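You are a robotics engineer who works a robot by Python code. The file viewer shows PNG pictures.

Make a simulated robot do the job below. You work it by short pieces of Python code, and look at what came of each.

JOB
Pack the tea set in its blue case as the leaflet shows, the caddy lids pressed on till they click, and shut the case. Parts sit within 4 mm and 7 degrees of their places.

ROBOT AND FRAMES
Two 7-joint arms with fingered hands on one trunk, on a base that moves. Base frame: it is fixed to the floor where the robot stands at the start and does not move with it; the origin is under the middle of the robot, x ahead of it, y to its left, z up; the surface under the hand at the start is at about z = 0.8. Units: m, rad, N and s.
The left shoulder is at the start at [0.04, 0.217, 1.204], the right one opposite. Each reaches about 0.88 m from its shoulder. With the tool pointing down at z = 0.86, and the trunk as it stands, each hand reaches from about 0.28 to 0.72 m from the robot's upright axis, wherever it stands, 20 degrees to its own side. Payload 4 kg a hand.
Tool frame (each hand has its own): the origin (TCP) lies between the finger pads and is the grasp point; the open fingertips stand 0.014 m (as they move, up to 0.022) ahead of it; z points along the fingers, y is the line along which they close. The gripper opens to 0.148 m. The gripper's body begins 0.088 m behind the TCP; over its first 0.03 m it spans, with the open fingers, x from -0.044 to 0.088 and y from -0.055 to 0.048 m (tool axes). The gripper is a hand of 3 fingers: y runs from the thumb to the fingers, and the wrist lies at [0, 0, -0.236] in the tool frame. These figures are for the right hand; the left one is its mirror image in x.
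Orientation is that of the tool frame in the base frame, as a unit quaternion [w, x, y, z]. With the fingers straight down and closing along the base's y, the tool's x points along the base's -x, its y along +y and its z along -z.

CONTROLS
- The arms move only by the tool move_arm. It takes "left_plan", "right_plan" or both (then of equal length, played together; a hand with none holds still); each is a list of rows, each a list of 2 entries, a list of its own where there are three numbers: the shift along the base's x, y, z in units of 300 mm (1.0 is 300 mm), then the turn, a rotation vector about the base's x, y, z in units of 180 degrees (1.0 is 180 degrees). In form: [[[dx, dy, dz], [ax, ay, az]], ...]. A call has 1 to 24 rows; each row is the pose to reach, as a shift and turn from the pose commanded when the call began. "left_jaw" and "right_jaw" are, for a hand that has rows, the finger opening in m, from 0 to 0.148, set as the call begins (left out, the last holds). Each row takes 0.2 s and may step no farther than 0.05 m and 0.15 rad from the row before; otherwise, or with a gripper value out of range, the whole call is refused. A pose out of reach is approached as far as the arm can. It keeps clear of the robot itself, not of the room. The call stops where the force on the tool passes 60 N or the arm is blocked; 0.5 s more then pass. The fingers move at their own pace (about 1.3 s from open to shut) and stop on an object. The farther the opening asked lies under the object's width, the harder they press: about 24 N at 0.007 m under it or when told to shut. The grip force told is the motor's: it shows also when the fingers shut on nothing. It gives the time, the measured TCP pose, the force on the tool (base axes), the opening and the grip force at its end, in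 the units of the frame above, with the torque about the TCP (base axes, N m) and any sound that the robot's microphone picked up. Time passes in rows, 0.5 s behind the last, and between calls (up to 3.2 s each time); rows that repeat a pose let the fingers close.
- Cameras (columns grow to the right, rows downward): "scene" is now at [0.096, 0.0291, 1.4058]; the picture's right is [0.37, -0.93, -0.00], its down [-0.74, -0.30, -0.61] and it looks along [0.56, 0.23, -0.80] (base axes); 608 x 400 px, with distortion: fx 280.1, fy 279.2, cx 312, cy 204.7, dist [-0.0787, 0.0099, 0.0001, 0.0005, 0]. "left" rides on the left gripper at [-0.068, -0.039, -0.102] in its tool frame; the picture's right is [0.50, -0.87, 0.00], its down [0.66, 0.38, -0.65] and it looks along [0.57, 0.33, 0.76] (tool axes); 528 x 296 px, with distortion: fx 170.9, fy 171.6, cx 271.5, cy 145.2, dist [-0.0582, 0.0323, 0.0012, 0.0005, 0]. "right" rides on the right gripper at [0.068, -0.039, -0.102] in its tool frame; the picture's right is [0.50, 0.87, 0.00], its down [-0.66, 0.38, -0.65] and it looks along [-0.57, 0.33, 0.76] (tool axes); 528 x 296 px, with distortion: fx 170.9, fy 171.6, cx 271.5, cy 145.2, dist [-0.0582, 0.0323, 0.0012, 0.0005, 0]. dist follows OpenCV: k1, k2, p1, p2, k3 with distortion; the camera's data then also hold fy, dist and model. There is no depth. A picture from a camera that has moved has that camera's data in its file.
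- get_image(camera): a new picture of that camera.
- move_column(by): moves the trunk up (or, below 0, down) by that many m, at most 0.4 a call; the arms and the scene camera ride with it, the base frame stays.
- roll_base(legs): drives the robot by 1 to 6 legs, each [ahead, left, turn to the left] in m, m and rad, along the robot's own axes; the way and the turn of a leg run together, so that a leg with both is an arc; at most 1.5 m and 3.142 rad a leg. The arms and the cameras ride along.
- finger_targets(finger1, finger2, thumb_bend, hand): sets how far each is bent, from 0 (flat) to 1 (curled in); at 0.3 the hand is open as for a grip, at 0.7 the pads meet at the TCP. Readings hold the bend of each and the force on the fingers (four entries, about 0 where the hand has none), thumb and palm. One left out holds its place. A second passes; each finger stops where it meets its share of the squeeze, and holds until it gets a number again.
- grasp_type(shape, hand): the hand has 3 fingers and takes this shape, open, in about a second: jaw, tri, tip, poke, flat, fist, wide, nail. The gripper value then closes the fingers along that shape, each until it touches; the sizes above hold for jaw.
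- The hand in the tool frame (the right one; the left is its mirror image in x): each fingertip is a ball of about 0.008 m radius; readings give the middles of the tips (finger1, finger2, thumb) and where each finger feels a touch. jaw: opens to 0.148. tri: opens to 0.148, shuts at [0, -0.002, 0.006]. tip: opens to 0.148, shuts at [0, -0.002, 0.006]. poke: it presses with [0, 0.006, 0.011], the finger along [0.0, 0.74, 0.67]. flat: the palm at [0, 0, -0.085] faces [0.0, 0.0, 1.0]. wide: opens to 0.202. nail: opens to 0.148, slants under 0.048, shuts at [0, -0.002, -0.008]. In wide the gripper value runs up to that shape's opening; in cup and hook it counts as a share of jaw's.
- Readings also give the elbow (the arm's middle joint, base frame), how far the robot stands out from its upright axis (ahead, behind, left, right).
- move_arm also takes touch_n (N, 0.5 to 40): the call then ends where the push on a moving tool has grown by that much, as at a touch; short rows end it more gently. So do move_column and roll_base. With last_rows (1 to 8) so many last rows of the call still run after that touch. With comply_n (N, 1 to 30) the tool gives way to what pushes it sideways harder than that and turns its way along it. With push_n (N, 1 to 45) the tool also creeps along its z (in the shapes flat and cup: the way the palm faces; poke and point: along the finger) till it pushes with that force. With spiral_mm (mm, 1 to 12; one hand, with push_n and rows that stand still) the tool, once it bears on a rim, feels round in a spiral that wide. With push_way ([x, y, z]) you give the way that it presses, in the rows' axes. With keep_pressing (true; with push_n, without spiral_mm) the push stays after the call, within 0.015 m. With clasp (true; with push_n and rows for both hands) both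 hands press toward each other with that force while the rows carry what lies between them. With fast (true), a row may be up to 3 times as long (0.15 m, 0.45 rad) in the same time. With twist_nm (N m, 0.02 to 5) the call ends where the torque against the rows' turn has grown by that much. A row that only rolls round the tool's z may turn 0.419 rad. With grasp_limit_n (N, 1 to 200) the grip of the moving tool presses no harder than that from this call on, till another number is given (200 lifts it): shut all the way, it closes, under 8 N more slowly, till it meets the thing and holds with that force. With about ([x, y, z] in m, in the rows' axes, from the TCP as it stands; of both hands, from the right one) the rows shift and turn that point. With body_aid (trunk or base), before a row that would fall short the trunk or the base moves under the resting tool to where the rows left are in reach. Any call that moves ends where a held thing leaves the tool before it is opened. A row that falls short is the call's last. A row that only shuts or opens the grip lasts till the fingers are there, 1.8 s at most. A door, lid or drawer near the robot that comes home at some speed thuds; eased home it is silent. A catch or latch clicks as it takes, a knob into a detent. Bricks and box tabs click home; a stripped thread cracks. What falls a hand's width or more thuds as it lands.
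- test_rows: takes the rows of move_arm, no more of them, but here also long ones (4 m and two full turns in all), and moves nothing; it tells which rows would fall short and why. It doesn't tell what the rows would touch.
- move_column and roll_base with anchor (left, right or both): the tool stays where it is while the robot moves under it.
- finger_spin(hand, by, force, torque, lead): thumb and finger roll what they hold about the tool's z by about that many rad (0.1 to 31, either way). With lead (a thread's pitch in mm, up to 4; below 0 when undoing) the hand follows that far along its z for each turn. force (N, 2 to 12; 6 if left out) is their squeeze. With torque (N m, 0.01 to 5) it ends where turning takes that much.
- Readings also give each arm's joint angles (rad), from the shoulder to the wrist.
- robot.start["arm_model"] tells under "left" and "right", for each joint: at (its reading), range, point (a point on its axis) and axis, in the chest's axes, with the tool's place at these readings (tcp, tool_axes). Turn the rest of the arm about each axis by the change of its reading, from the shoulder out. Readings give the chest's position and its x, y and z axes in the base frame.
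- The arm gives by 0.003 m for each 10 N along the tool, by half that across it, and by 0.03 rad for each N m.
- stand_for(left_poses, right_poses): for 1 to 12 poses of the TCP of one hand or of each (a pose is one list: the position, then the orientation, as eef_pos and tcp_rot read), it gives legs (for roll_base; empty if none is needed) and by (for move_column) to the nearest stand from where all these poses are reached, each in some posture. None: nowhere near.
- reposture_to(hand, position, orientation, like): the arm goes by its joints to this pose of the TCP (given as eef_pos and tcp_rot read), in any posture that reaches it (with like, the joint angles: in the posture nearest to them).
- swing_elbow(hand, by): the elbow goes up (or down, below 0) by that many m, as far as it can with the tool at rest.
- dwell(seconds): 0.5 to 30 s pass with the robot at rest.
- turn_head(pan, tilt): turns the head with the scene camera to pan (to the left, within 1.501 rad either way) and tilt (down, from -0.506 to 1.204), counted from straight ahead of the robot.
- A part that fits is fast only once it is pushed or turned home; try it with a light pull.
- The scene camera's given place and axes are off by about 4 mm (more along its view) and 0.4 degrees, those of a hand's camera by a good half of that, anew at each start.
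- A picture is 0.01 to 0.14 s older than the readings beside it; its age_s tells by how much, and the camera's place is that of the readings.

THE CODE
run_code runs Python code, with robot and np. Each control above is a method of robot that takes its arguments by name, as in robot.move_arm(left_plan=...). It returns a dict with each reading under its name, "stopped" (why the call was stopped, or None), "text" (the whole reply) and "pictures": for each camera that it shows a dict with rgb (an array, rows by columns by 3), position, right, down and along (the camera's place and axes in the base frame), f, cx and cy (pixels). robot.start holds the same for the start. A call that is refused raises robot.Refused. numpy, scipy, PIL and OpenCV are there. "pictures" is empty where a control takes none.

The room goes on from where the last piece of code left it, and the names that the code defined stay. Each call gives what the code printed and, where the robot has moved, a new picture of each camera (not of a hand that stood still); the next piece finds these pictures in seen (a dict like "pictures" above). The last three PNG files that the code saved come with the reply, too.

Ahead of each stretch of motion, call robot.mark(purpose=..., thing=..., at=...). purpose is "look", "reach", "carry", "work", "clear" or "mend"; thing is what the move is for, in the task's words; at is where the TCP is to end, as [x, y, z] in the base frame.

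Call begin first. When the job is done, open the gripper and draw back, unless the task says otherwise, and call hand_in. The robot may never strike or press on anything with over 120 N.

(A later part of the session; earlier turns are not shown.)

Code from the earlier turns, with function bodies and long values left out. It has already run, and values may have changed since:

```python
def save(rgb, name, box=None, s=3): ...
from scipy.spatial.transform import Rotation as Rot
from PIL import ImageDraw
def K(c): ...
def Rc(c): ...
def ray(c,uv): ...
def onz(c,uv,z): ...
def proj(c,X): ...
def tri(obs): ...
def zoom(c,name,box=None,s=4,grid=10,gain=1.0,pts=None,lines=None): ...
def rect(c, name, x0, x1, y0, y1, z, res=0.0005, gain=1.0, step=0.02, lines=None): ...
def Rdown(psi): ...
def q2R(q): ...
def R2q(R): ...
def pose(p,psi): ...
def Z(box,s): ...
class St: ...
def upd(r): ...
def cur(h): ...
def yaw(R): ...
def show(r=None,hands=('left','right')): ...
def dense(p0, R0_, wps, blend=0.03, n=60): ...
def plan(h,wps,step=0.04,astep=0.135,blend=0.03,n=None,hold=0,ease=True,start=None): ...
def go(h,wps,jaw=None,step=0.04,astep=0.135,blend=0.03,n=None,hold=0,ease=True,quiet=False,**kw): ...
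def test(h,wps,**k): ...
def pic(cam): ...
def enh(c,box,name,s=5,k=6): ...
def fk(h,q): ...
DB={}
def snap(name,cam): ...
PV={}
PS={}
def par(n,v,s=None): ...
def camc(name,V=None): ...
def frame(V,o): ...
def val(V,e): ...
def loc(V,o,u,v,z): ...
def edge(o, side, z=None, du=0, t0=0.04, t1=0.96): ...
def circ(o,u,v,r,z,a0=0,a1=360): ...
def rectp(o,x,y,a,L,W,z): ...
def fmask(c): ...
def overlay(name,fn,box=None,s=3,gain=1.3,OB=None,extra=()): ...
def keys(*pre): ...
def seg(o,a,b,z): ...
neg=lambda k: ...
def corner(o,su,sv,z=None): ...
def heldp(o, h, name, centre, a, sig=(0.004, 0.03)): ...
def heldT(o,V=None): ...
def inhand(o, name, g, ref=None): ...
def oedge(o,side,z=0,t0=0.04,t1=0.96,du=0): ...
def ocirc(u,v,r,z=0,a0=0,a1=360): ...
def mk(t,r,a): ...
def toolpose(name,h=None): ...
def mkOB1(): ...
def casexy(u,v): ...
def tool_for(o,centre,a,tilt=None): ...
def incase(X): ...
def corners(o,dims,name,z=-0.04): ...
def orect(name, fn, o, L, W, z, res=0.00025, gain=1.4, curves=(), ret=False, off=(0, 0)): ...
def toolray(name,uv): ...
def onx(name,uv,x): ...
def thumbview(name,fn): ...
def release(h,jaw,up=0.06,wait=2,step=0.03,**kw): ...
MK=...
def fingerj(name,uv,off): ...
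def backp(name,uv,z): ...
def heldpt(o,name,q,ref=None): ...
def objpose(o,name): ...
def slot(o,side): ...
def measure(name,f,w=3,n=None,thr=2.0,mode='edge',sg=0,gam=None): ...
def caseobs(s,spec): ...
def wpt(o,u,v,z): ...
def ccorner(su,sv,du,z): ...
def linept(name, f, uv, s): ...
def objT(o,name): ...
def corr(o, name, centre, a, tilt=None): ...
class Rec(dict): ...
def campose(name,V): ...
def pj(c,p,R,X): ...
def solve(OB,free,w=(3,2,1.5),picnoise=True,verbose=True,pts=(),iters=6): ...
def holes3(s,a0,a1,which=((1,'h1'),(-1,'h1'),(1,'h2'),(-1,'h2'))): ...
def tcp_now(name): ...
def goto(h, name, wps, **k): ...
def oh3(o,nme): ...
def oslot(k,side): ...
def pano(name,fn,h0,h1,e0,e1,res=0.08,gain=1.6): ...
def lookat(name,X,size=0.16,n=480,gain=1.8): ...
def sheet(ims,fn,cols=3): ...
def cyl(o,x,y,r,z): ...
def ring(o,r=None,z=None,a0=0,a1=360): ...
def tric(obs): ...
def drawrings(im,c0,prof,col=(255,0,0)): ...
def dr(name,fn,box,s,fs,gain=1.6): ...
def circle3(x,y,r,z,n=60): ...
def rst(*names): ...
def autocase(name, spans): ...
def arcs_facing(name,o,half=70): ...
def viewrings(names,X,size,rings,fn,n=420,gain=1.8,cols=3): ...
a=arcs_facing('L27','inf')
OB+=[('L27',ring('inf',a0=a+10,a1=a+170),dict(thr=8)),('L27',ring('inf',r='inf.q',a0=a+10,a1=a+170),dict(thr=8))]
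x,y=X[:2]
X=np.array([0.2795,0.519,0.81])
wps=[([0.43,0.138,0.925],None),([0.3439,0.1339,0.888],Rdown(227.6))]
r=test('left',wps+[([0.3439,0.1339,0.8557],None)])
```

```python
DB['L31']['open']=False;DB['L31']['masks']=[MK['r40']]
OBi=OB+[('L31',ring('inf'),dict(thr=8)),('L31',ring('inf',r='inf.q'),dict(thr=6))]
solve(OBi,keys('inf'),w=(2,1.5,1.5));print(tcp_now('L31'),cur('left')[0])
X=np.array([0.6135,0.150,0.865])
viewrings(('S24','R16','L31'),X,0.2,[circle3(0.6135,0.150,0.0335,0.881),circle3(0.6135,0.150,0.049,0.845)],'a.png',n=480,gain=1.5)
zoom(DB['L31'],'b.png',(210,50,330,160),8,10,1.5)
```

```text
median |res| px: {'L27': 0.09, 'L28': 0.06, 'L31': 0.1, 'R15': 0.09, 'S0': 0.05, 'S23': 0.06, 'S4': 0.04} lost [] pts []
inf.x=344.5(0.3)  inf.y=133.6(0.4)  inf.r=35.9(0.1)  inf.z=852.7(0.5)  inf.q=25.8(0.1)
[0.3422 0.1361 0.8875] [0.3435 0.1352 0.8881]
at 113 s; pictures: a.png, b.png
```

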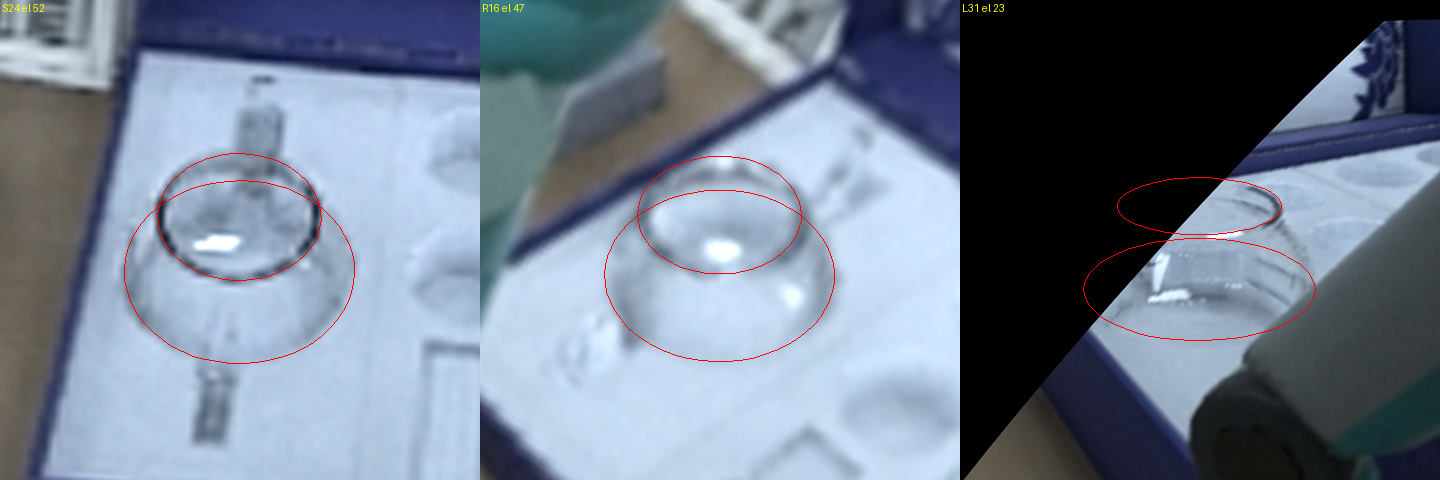

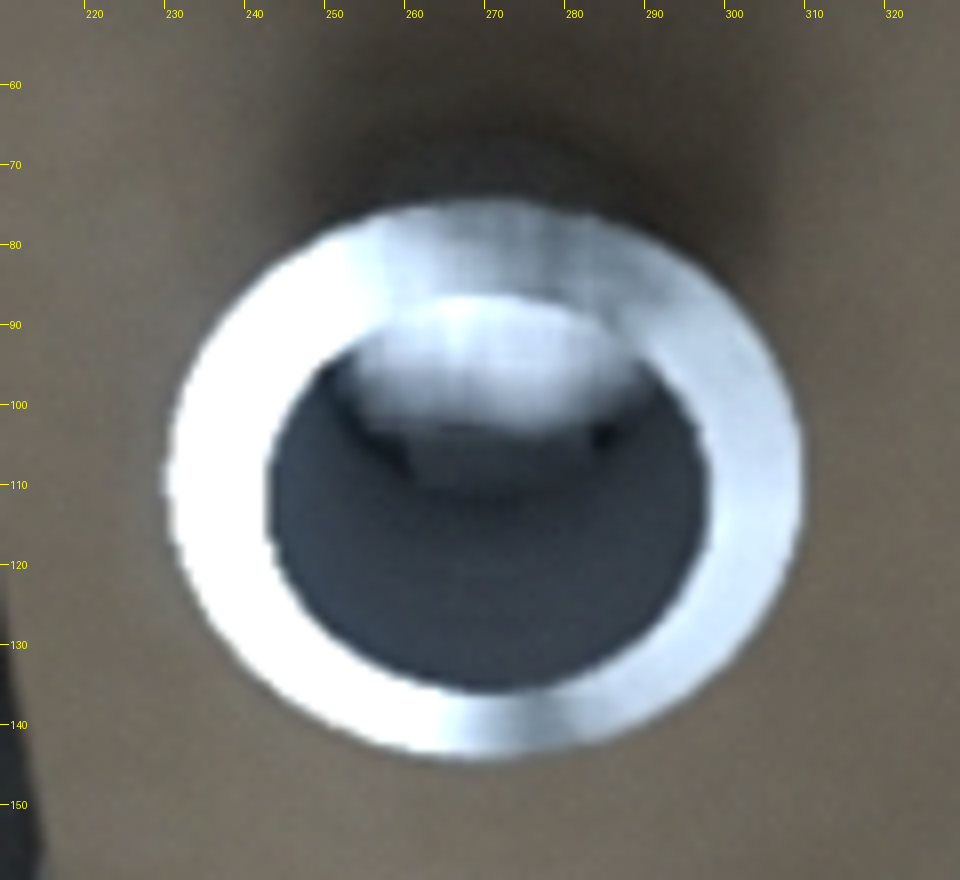

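```python
goto('left','L31',[([0.3445,0.1336,0.8553],None)],step=0.02)
go('left',[(None,None)],jaw=0,n=1,grasp_limit_n=7)
snap('L32','left');DB['L32']['open']=False;DB['L32']['masks']=[MK['r40']]
zoom(DB['L32'],'b.png',(170,50,370,220),6,10,1.5)
```

```text
t 113.6 stopped: None base [0.0747, -0.0877, -0.002] chest [0.0807, -0.0922, 1.2832]
  left [0.3454, 0.1331, 0.8571] yaw -132.3 z [-0.     0.004 -1.   ] F [-0.3, 0.2, -0.1] M [-0.02, -0.04, 0.03] gap 0.1065 gf 0.0 bend [0.41, 0.41, 0.42] ff [0.0, 0.1, 0.1, 0.0, 0.1, 0.0]
    tips [[-0.0527, 0.0311, 0.006], [0.0534, 0.0315, 0.0057], [0.0007, -0.0619, 0.006]] q [1.026, 0.949, -1.766, 2.423, -2.791, 1.703, 1.876]
   ["left joints allow a turn about the tool's z of: [5.411, -1.222]"]
t 116.3 stopped: None base [0.0747, -0.0877, -0.002] chest [0.0807, -0.0922, 1.2832]
  left [0.3454, 0.1329, 0.8569] yaw -132.3 z [-0.     0.004 -1.   ] F [0.8, 0.1, 0.5] M [0.01, 0.05, 0.01] gap 0.054 gf 7.6 bend [0.57, 0.57, 0.55] ff [4.9, 4.6, 0.1, 0.1, 4.6, 0.0]
    tips [[-0.0277, 0.0163, 0.0047], [0.0277, 0.0161, 0.0056], [0.0004, -0.0349, 0.0048]] q [1.026, 0.949, -1.766, 2.423, -2.793, 1.703, 1.876]
   ['left_mean force: [0.0, 0.0, 0.05]', 'left_touch: [[-0.024, 0.0138, 0.0022], [0.0252, 0.0152, 0.0009], [0.0005, -0.0329, -0.0017]]', 'right_mean force: [0.12, 0.07, 0.07]', "left joints allow a turn about the tool's z of: [5.411, -1.222]"]
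at 116 s; pictures: scene, left, b.png
```

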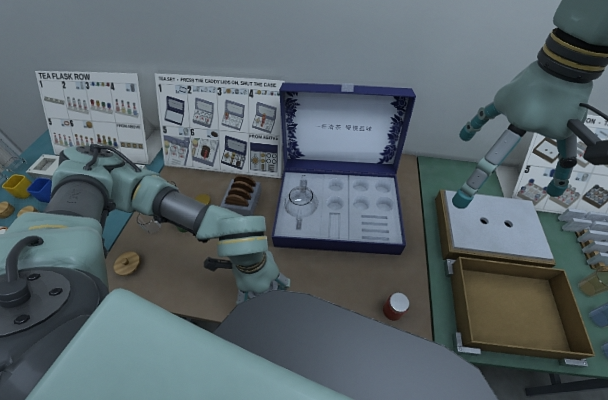

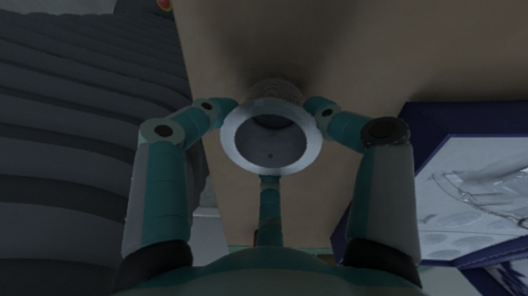

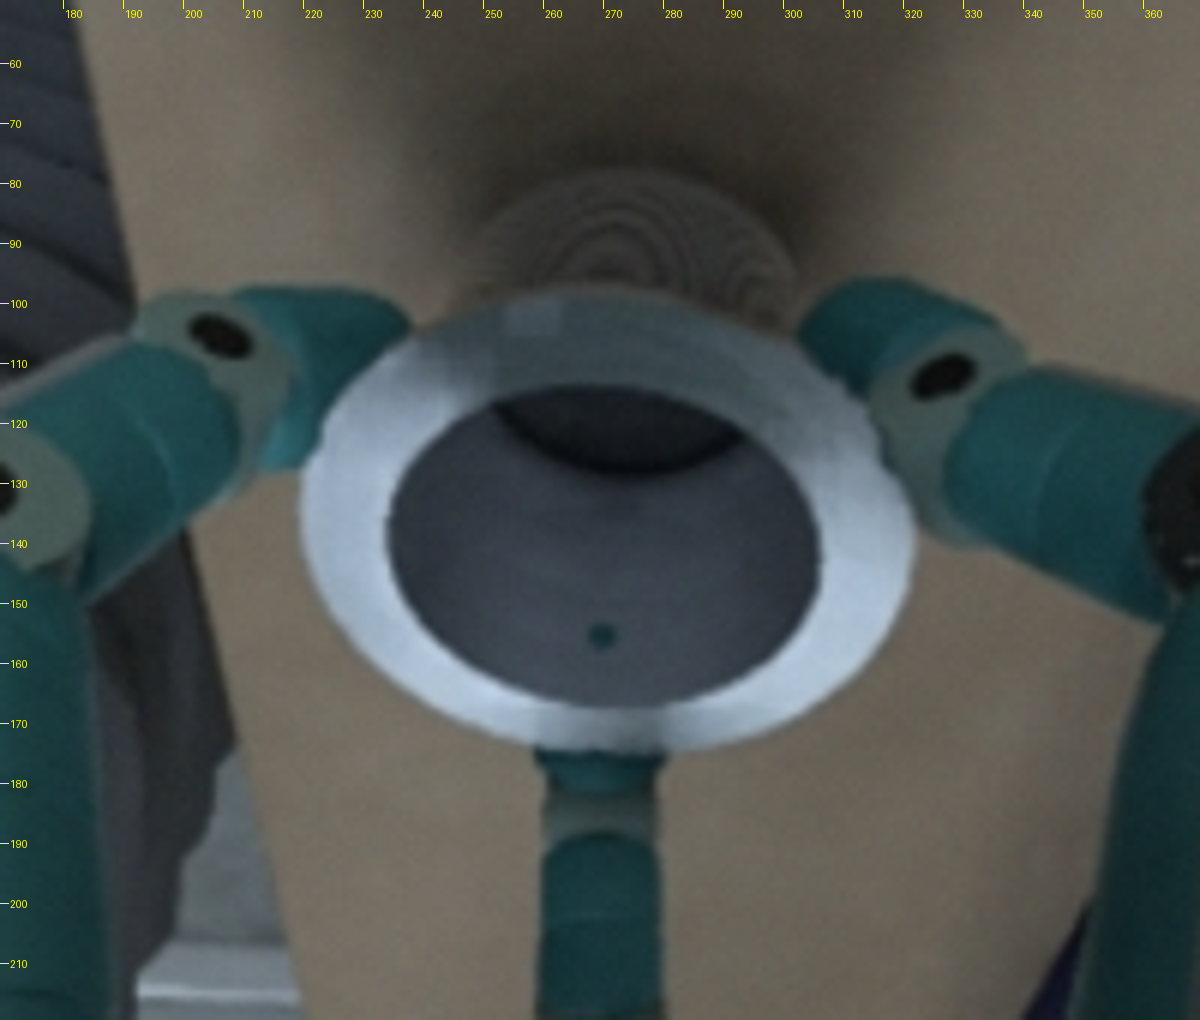

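```python
def tcyl(o,x,y,z,r=None,s=0.005):
    par(o+'.x',x,s);par(o+'.y',y,s);par(o+'.z',z,s);par(o+'.tx',0,0.1);par(o+'.ty',0,0.1)
def taxis(V,o):
    n=np.array([V[o+'.tx'],V[o+'.ty'],1.]);return n/np.linalg.norm(n)
def tring(o,r,dz=0,a0=0,a1=360):
    def f(V,t):
        n=taxis(V,o);e1=np.array([1.,0,0])-n*n[0];e1/=np.linalg.norm(e1);e2=np.cross(n,e1);a=np.radians(a0+(a1-a0)*t);rr=val(V,r)
        return np.array([V[o+'.x'],V[o+'.y'],V[o+'.z']])+n*val(V,dz)+rr*(np.cos(a)[:,None]*e1+np.sin(a)[:,None]*e2)
    return f
tcyl('ih',0.3445,0.1336,0.858)
DB['L32']['masks']=[]
OB=[('L32',tring('ih',0.0359),dict(thr=6)),('L32',tring('ih',0.0258),dict(thr=6))]
solve(OB,keys('ih'),w=(5,3,1.5),picnoise=False)
overlay('L32','a.png',(170,50,370,220),6,1.5,extra=[tring('ih',0.027,-0.0535)])
print(cur('left')[0],toolpose('L32')[0])
```

```text
median |res| px: {'L32': 0.38} lost [] pts []
ih.x=346.4(0.1)  ih.y=130.0(0.3)  ih.z=860.8(0.4)  ih.tx=92.6(6.4)  ih.ty=-110.7(7.5)
[0.3454 0.1329 0.8569] [0.345  0.1327 0.8566]
at 116 s; pictures: a.png
```

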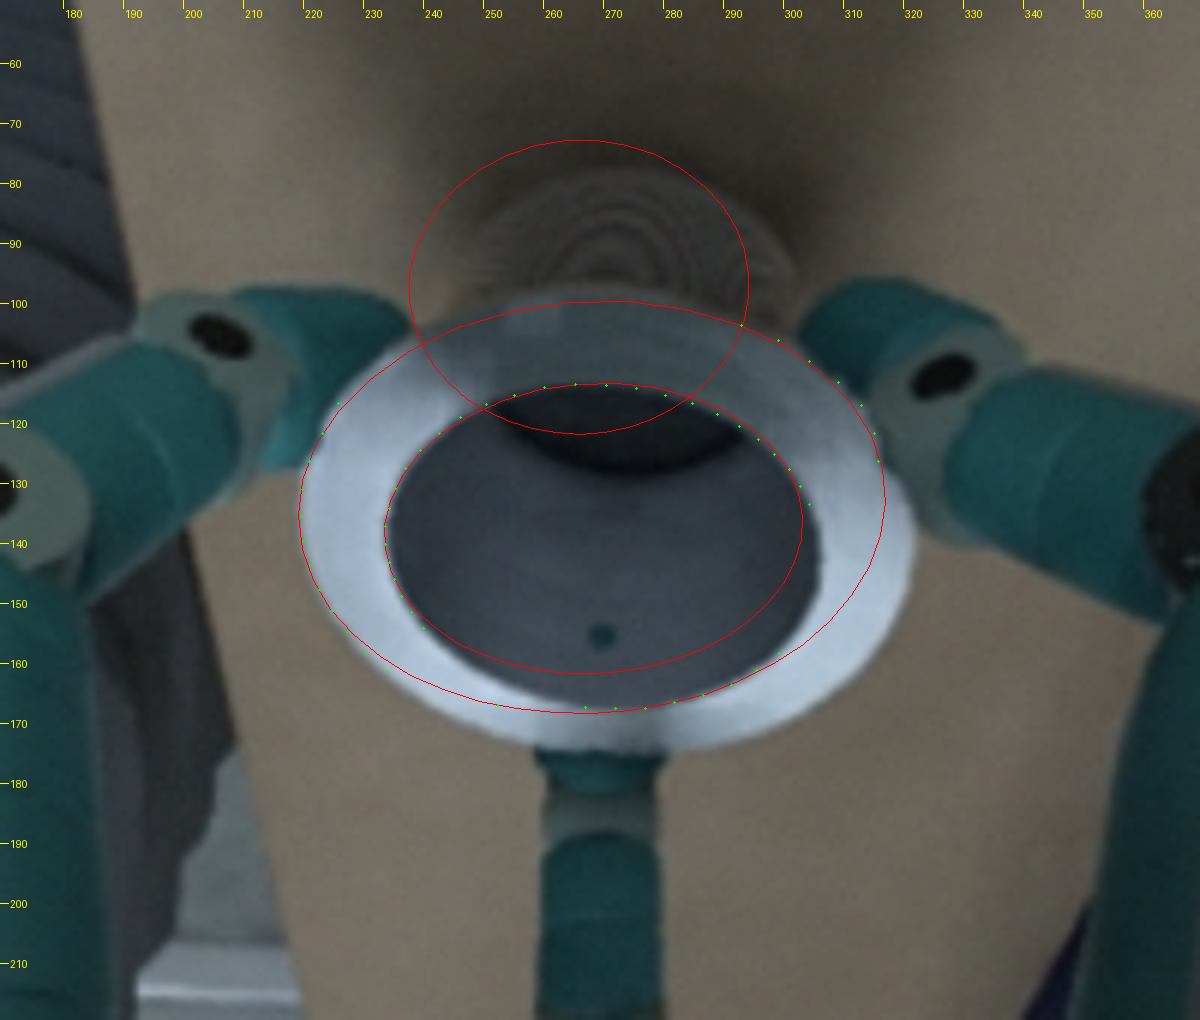

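```python
tcyl('ih',0.3455,0.1328,0.863);PV['ih.tx']=-0.04;PV['ih.ty']=0.0
OB=[('L32',tring('ih',0.0359),dict(thr=6)),('L32',tring('ih',0.0258),dict(thr=6))]
solve(OB,keys('ih'),w=(3,2,1.5),picnoise=False)
overlay('L32','a.png',(170,50,370,220),6,1.5,extra=[tring('ih',0.027,-0.0535)])
```

```text
median |res| px: {'L32': 0.07} lost [] pts []
ih.x=346.7(0.1)  ih.y=132.0(0.2)  ih.z=866.8(0.2)  ih.tx=-53.5(5.2)  ih.ty=-66.8(5.4)
at 116 s; pictures: a.png
```

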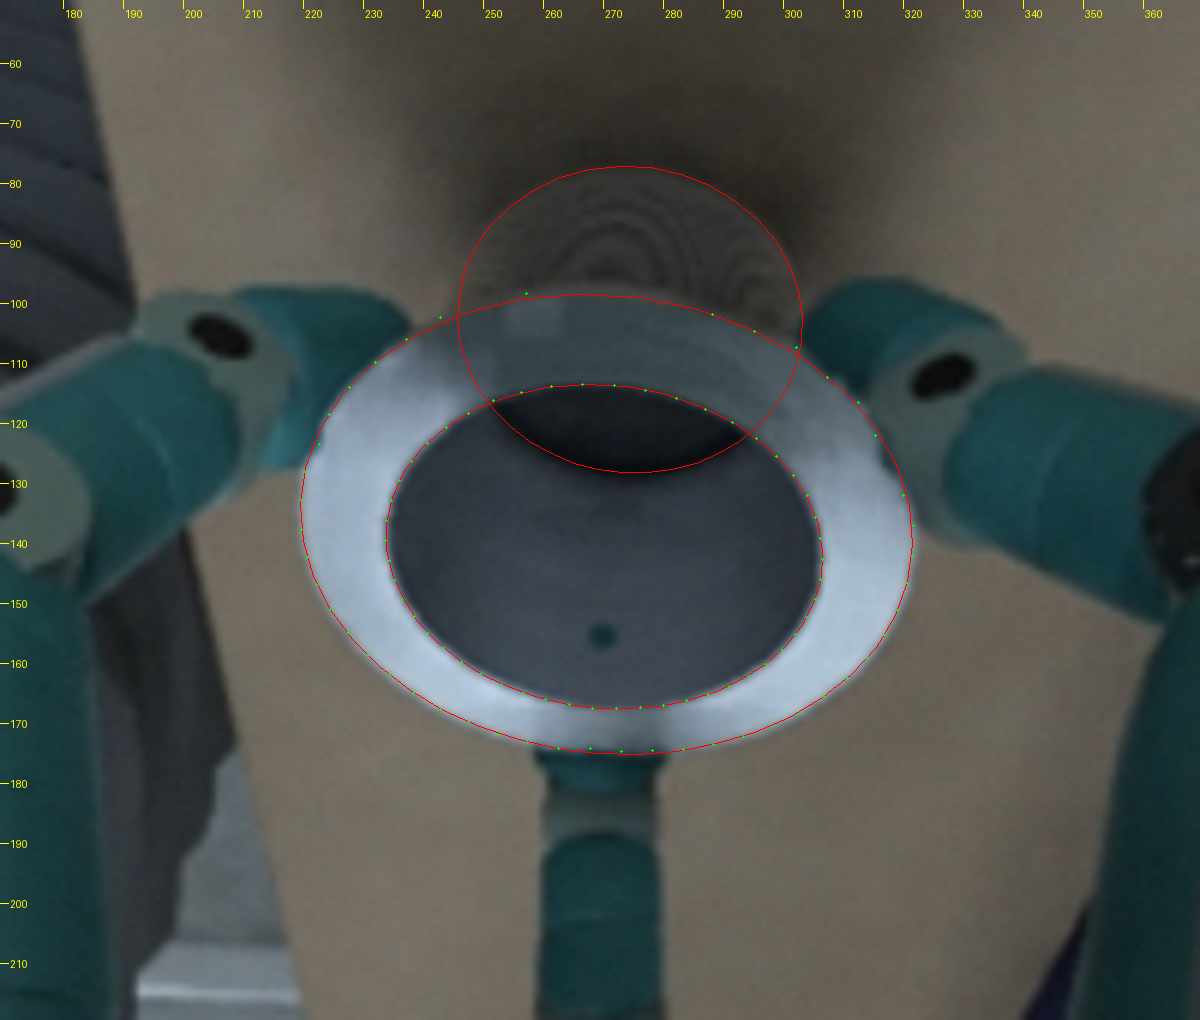

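```python
def grabpose(o,name):
    P,R=toolpose(name)[:2]
    if not isinstance(R,Rot): R=Rot.from_matrix(R)
    P=P+np.array([PV.get(f'{name}.t{i}',0) for i in range(3)])
    return R.inv().apply(np.array([PV[o+'.x'],PV[o+'.y'],PV[o+'.z']])-P),R.inv().apply(taxis(PV,o))
def levelpose(g,centre,psi):
    R=Rdown(psi);n=R.apply(g[1]);ax=np.cross(n,[0,0,1.]);s=np.linalg.norm(ax)
    R=(Rot.from_rotvec(ax/s*np.arcsin(s)) if s>1e-9 else Rot.identity())*R
    return np.array(centre)-R.apply(g[0]),R
g=grabpose('ih','L32');print(g)
P,R=levelpose(g,[0.6135,0.150,0.947],227.6);print(P,R.as_matrix()[:,2])
robot.mark(purpose='carry',thing='infuser',at=[float(P[0]),float(P[1]),0.895])
p=cur('left')[0]
wps=[(p+[0.004,0,0.022],None),([0.44,0.138,0.955],None),(P+[0,0,0.02],R),(P,None)]
r=test('left',wps,blend=0.025,step=0.035)
if 'every row' in r['text']:
    go('left',wps,blend=0.025,step=0.035)
    snap('L33','left');snap('S25','scene');snap('R17','right')
    zoom(DB['L33'],'b.png',(170,30,370,200),6,10,1.5)
```

```text
(array([ 0.0018, -0.0007, -0.0102]), array([ 0.0046,  0.0829, -0.9965]))
[0.6112 0.1501 0.9369] [-0.0525 -0.0643 -0.9965]
11 rows: every row is in reach
left fingertips at the last pose, as now bent (base frame): [[0.58, 0.157, 0.933], [0.621, 0.119, 0.933], [0.635, 0.175, 0.929]]
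t 119.1 stopped: None base [0.0747, -0.0877, -0.002] chest [0.0824, -0.0932, 1.2866]
  left [0.6113, 0.1496, 0.9377] yaw -132.5 z [-0.054 -0.067 -0.996] F [0.0, 1.1, -0.4] M [-0.03, -0.01, -0.02] gap 0.0542 gf 6.5 bend [0.57, 0.57, 0.55] ff [5.5, 5.1, 0.0, 0.0, 4.4, 0.0]
    tips [[-0.0277, 0.0163, 0.0047], [0.0281, 0.017, 0.0048], [0.0004, -0.0349, 0.0048]] q [1.346, 0.716, -1.56, 1.494, -2.161, 1.688, 1.096]
   ['left_touch: [[-0.0248, 0.0146, 0.0022], [0.0255, 0.0151, 0.0027], [-0.0004, -0.031, -0.0004]]', "left joints allow a turn about the tool's z of: [4.189, -2.269]"]
at 119 s; pictures: scene, left, b.png
```

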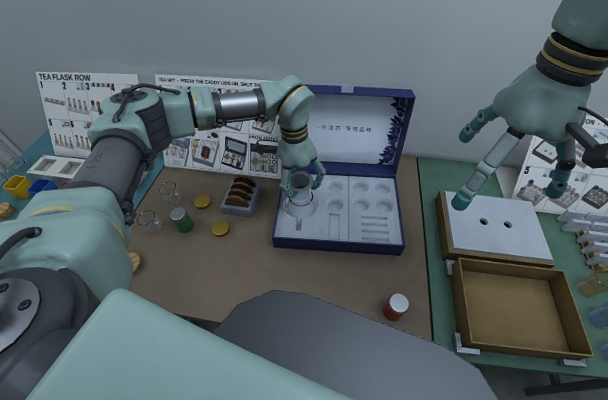

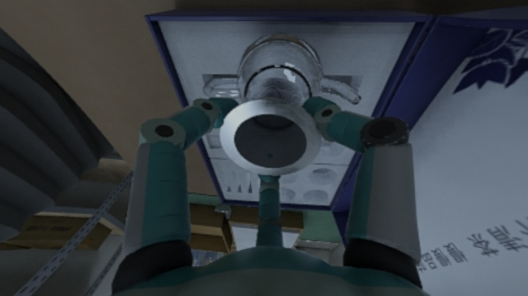

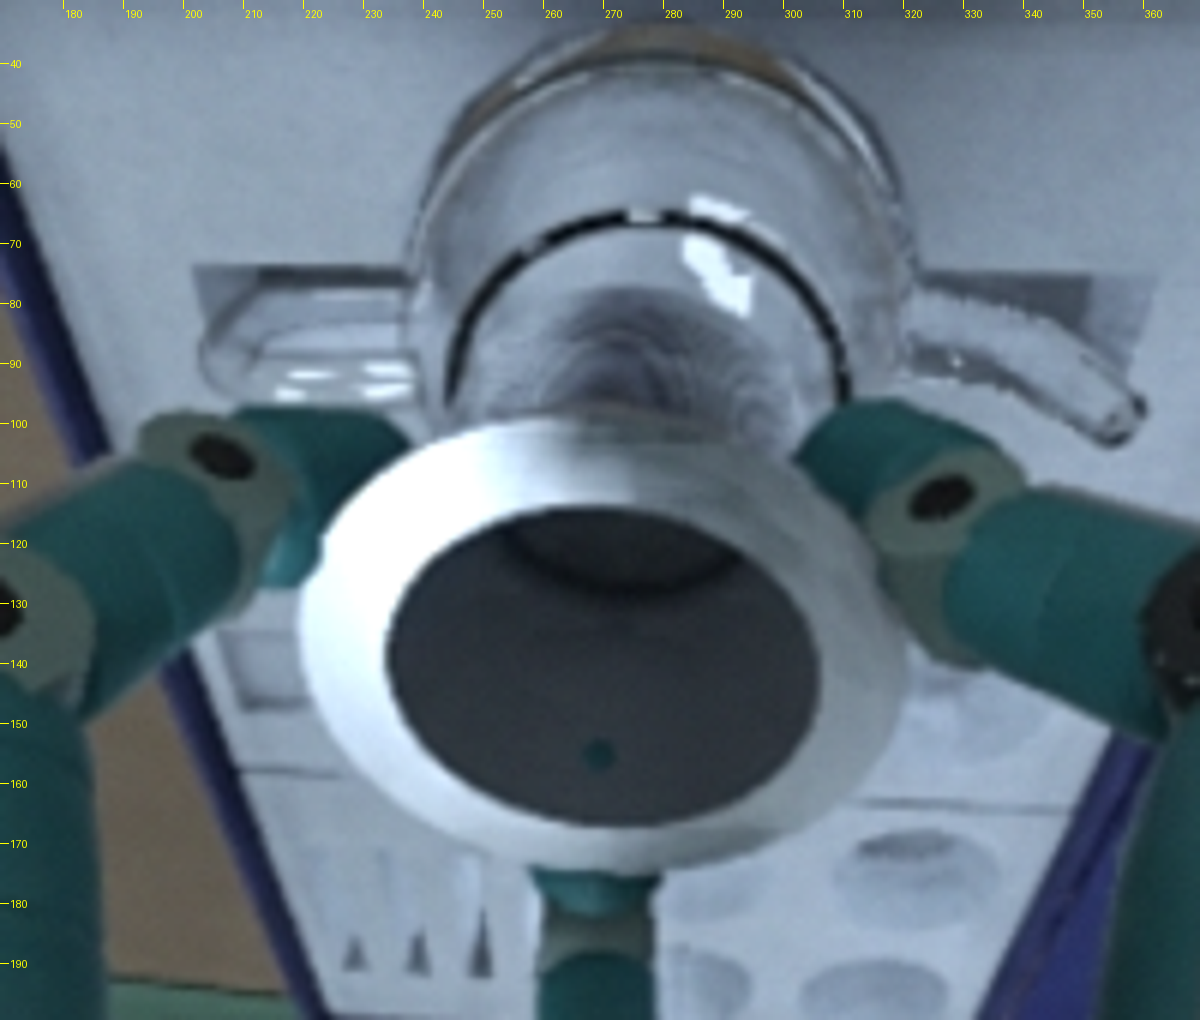

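```python
DB['L33']['open']=False;DB['L33']['masks']=[]
P0,R0=toolpose('L33')[:2];R0=R0 if isinstance(R0,Rot) else Rot.from_matrix(R0)
c0=P0+R0.apply(g[0]);n0=R0.apply(g[1]);tcyl('ih',*c0);PV['ih.tx']=n0[0];PV['ih.ty']=n0[1]
cyl('rim',0.6135,0.150,0.033,0.8795);PS['rim.r']=(0.033,0.0007);PS['rim.z']=(0.8795,0.0015)
OB=[('L33',tring('ih',0.0359),dict(thr=6)),('L33',tring('ih',0.0258),dict(thr=6)),('L33',ring('rim',a0=15,a1=200),dict(mode='dark',thr=15)),('S24',ring('rim',a0=90,a1=310),dict(mode='dark',thr=10))]
OB+=autocase('L33',[('v+',.05,.95),('u-',.8,.97),('u-',.05,.4),('u+',.7,.97),('u+',.05,.3),('v-',.1,.35),('v-',.65,.9)])+autocase('S24',[('u-',.05,.95),('v-',.05,.9),('v+',.05,.95),('u+',.05,.95)])+autocase('R16',[('u-',.05,.85),('v-',.05,.9),('u+',.05,.9)])
for k in ('case.x','case.y','case.a'): PS[k]=(PV[k],0.001 if k!='case.a' else 0.004)
solve(OB,keys('ih','rim')+['case.x','case.y','case.a'],w=(3,2,1.5))
overlay('L33','a.png',(170,30,370,200),6,1.5,extra=[tring('ih',0.027,-0.0535)])
print(tcp_now('L33'),cur('left')[0])
```

```text
median |res| px: {'L33': 0.08, 'R16': 0.11, 'S24': 0.12} lost [] pts []
rim.x=615.3(0.5)  rim.y=150.2(0.5)  rim.r=32.5(0.2)  rim.z=880.2(0.5)  ih.x=612.9(0.5)  ih.y=150.6(0.5)  ih.z=947.9(0.3)  ih.tx=-4.7(5.2)  ih.ty=0.1(5.4)  case.x=648.1(0.5)  case.y=48.1(0.5)  case.a=17.63(0.06)
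[0.611  0.1508 0.9379] [0.6113 0.1496 0.9377]
at 119 s; pictures: a.png
```

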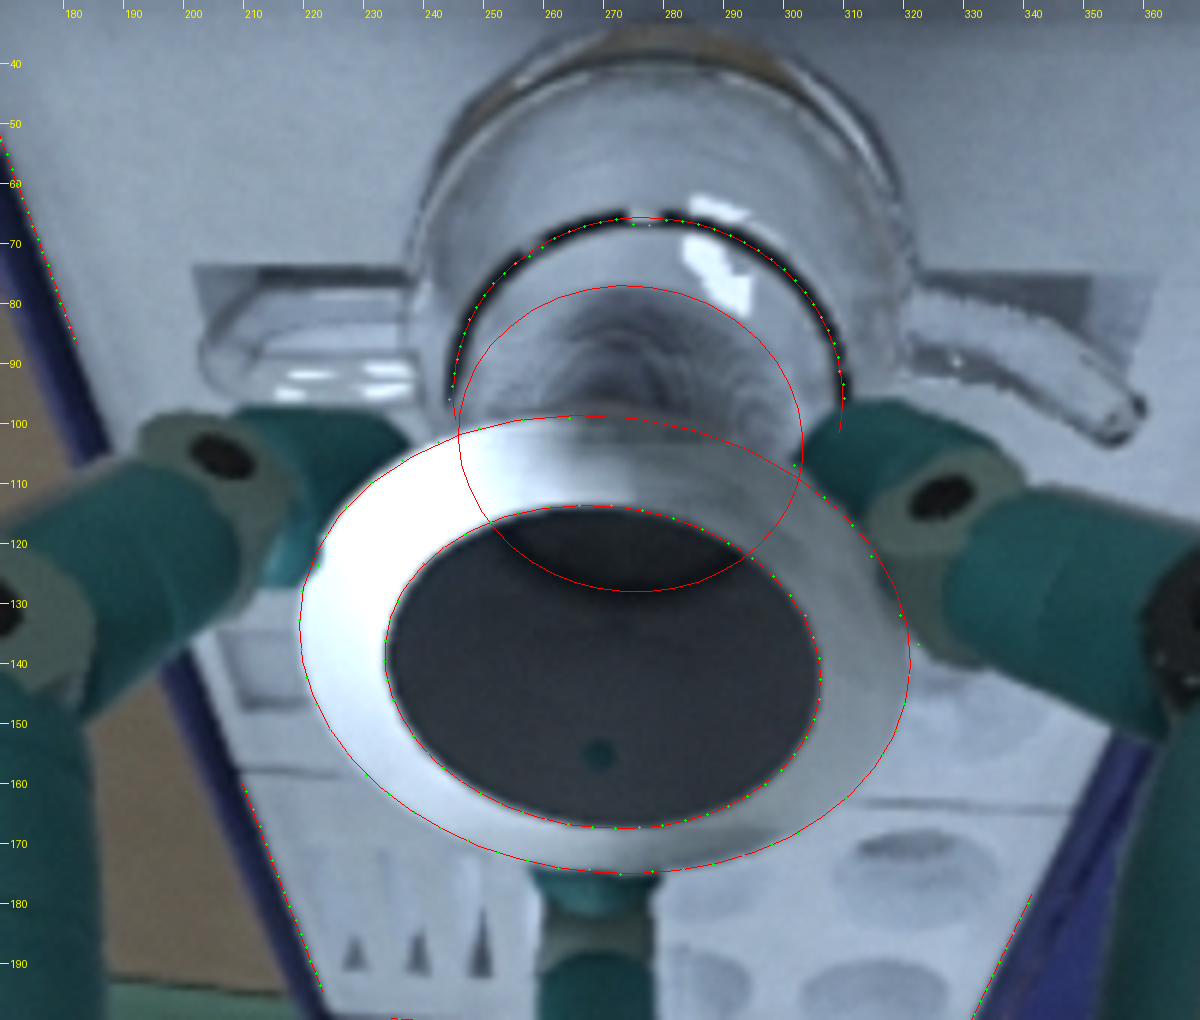

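```python
p,R=cur('left');q=p+[0.0022,-0.0004,0]
r=go('left',[([q[0],q[1],0.928],None),([q[0],q[1],0.8975],None)],step=0.006,touch_n=3.5,ease=False,blend=0.005)
if r['stopped'] is None or cur('left')[0][2]<0.902:
    r=go('left',[([q[0],q[1],0.891],None)],jaw=0.066,n=3,touch_n=3.5,ease=False)
snap('L34','left');snap('S26','scene')
zoom(DB['L34'],'b.png',(170,30,370,200),6,10,1.5)
```

```text
t 121.2 stopped: None base [0.0747, -0.0877, -0.002] chest [0.0828, -0.0934, 1.2866]
  left [0.6137, 0.1482, 0.8982] yaw -132.5 z [-0.054 -0.067 -0.996] F [-0.2, -0.1, -0.4] M [-0.02, -0.03, 0.02] gap 0.0539 gf 6.4 bend [0.57, 0.57, 0.55] ff [5.6, 5.7, 0.0, 0.0, 4.1, 0.0]
    tips [[-0.0281, 0.0173, 0.0054], [0.0281, 0.017, 0.0048], [0.0004, -0.0349, 0.0048]] q [1.272, 0.684, -1.559, 1.426, -2.175, 1.613, 1.096]
   ['left_touch: [[-0.0243, 0.0144, 0.0014], [0.0249, 0.0152, 0.0019], [-0.0001, -0.0308, -0.0014]]', "left joints allow a turn about the tool's z of: [4.189, -2.269]"]
t 122.4 stopped: stopped in row 3 (left hand): the force on the tool changed by as much as was asked; the commanded pose now lies on the row's line, as far along as the tool got base [0.0747, -0.0877, -0.002] chest [0.0824, -0.0936, 1.2862]
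  left [0.6153, 0.1502, 0.8954] yaw -132.5 z [-0.054 -0.067 -0.996] F [0.3, -0.2, 0.3] M [0.02, -0.01, 0.0] gap 0.0697 gf 0.0 bend [0.53, 0.53, 0.5] ff [0.3, 0.2, 0.1, 0.0, 0.2, 0.0]
    tips [[-0.035, 0.0202, 0.0045], [0.0349, 0.0201, 0.0058], [0.0006, -0.044, 0.0064]] q [1.269, 0.686, -1.56, 1.428, -2.176, 1.611, 1.096]
   ["left joints allow a turn about the tool's z of: [4.189, -2.269]", "stopped in row 3 (left hand): the force on the tool changed by as much as was asked; the commanded pose now lies on the row's line, as far along as the tool got"]
at 122 s; pictures: scene, left, b.png
```

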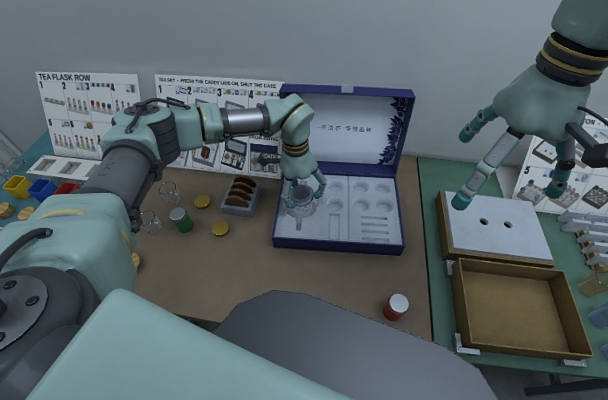

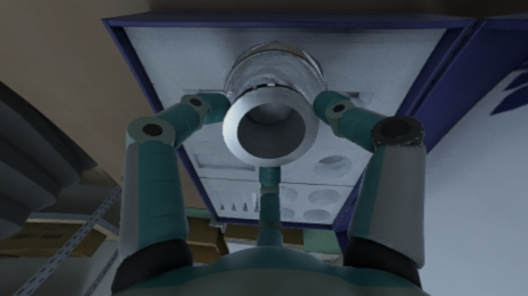

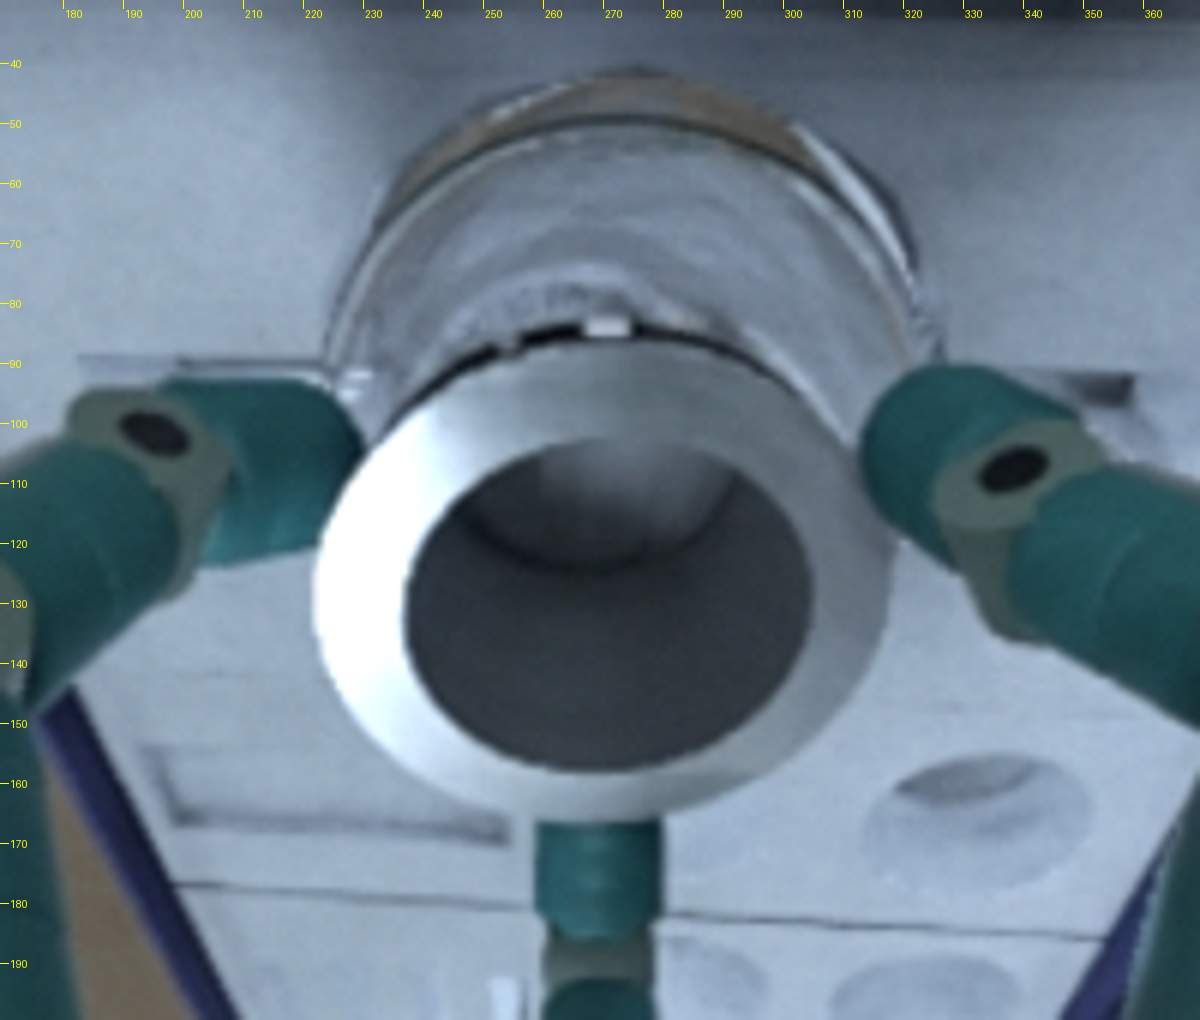

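```python
X=np.array([0.2795,0.519,0.81])
for n_ in DB:
    if n_[0]=='L': continue
    c=camc(n_);q=(X-c['position'])@Rc(c)
    if q[2]>0.02:
        uv=proj(c,X[None])[0];H,W=DB[n_]['rgb'].shape[:2]
        if 0<uv[0]<W and 0<uv[1]<H and np.hypot(q[0],q[1])<2*q[2]: print(n_,np.round(uv),end='; ')
rings=[circle3(0.2795,0.519,0.035,0.812),circle3(0.2795,0.519,0.008,0.824)]
viewrings(('L1','S24','S0','S3','S4','L9'),X,0.11,rings,'a.png')
```

```text
S0 [160. 236.]; S1 [161. 237.]; S3 [400. 338.]; R0 [488. 114.]; S4 [160. 235.]; S5 [160. 235.]; S6 [112. 247.]; S7 [111. 248.]; S8 [112. 247.]; S9 [129. 262.]; S10 [130. 262.]; R5 [511.  95.]; S11 [129. 263.]; R6 [511.  94.]; S12 [128. 263.]; S13 [128. 263.]; S14 [128. 263.]; R7 [512.  94.]; S15 [113. 248.]; S16 [113. 248.]; S17 [112. 248.]; S18 [111. 249.]; S19 [112. 248.]; S20 [112. 248.]; S21 [112. 248.]; S22 [111. 248.]; S23 [111. 248.]; S24 [128. 262.]; R16 [511.  93.]; S25 [129. 263.]; R17 [512.  94.]; S26 [128. 263.];
at 122 s; pictures: a.png
```

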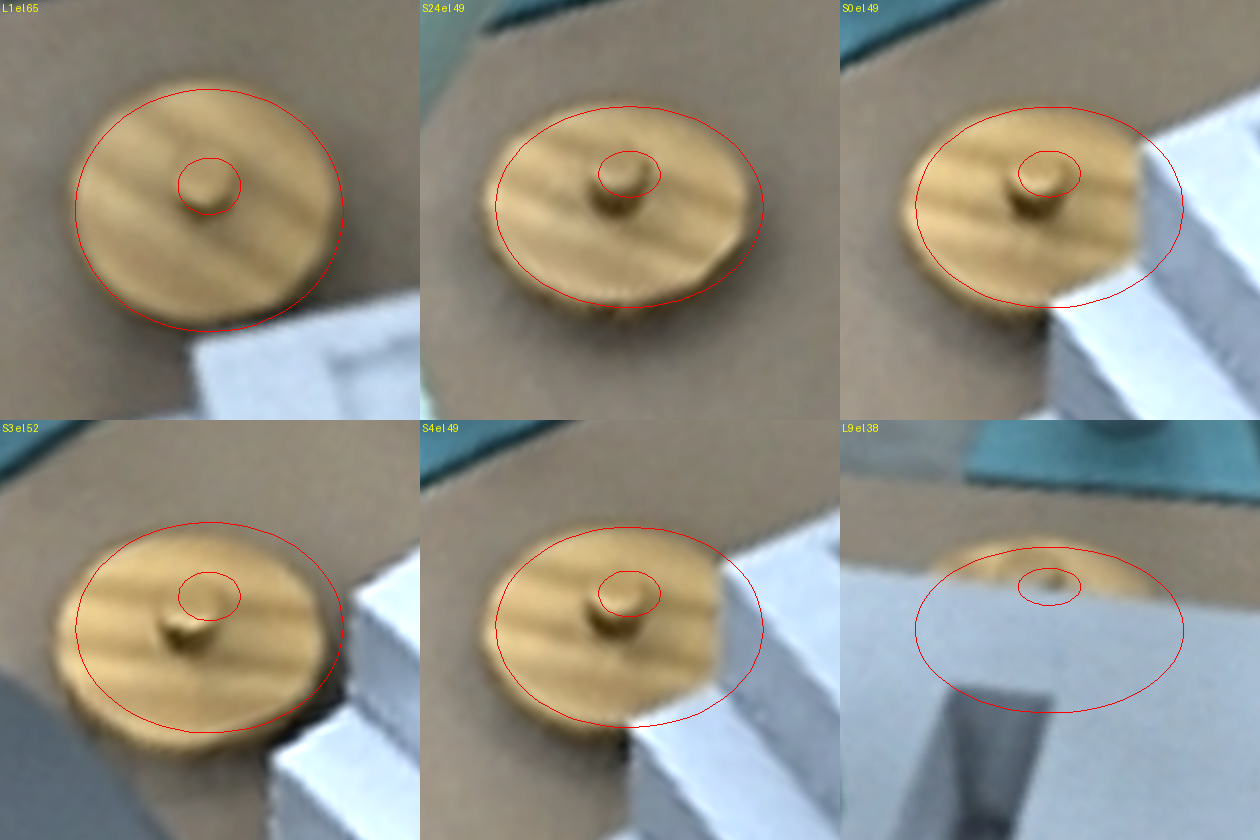

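```python
robot.mark(purpose='clear',thing='infuser',at=[0.615,0.15,0.93])
go('left',[(None,None)],jaw=0.098,n=1)
snap('L35','left')
robot.mark(purpose='reach',thing='teapot lid',at=[0.2775,0.5205,0.8165])
p=cur('left')[0]
wps=[(p+[0,0,0.05],None),([0.45,0.33,0.955],Rdown(250)),([0.2775,0.5205,0.905],Rdown(270)),([0.2775,0.5205,0.862],None)]
r=test('left',wps+[([0.2775,0.5205,0.816],None)])
if 'every row' in r['text']:
    go('left',wps)
    snap('L36','left');snap('S27','scene');snap('R18','right')
    zoom(DB['L35'],'a.png',(170,30,370,200),5,10,1.5)
    zoom(DB['L36'],'b.png',(130,30,410,250),5,10,1.8)
```

```text
t 123.2 stopped: None base [0.0747, -0.0877, -0.002] chest [0.0819, -0.0939, 1.2863]
  left [0.6148, 0.1501, 0.8958] yaw -132.5 z [-0.053 -0.07  -0.996] F [0.1, 0.3, -0.6] M [-0.01, -0.02, -0.02] gap 0.0976 gf 0.1 bend [0.44, 0.44, 0.44] ff [0.0, 0.1, 0.1, 0.0, 0.1, 0.0]
    tips [[-0.0494, 0.0288, 0.0055], [0.0489, 0.0282, 0.0055], [0.0002, -0.0572, 0.0053]] q [1.269, 0.686, -1.559, 1.428, -2.176, 1.611, 1.096]
   ['left_mean force: [-0.26, -0.37, 0.08]', 'right_mean force: [-0.26, -0.06, 0.05]', "left joints allow a turn about the tool's z of: [4.189, -2.269]"]
17 rows: every row is in reach
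left fingertips at the last pose, as now bent (base frame): [[0.228, 0.491, 0.81], [0.326, 0.492, 0.81], [0.277, 0.577, 0.81]]
t 127.0 stopped: None base [0.0747, -0.0877, -0.002] chest [0.0796, -0.0912, 1.2866]
  left [0.2763, 0.5211, 0.8631] yaw -89.8 z [-0.002 -0.    -1.   ] F [-0.4, 0.0, -1.1] M [-0.02, -0.02, 0.01] gap 0.0981 gf 0.1 bend [0.44, 0.44, 0.44] ff [0.0, 0.0, 0.0, 0.0, 0.0, 0.0]
    tips [[-0.0494, 0.0288, 0.0055], [0.0489, 0.0282, 0.0055], [0.0002, -0.0572, 0.0053]] q [1.08, 1.758, -1.869, 1.744, -1.864, 0.911, 1.326]
   ["left joints allow a turn about the tool's z of: [4.363, -1.745]"]
at 127 s; pictures: scene, left, a.png, b.png
```

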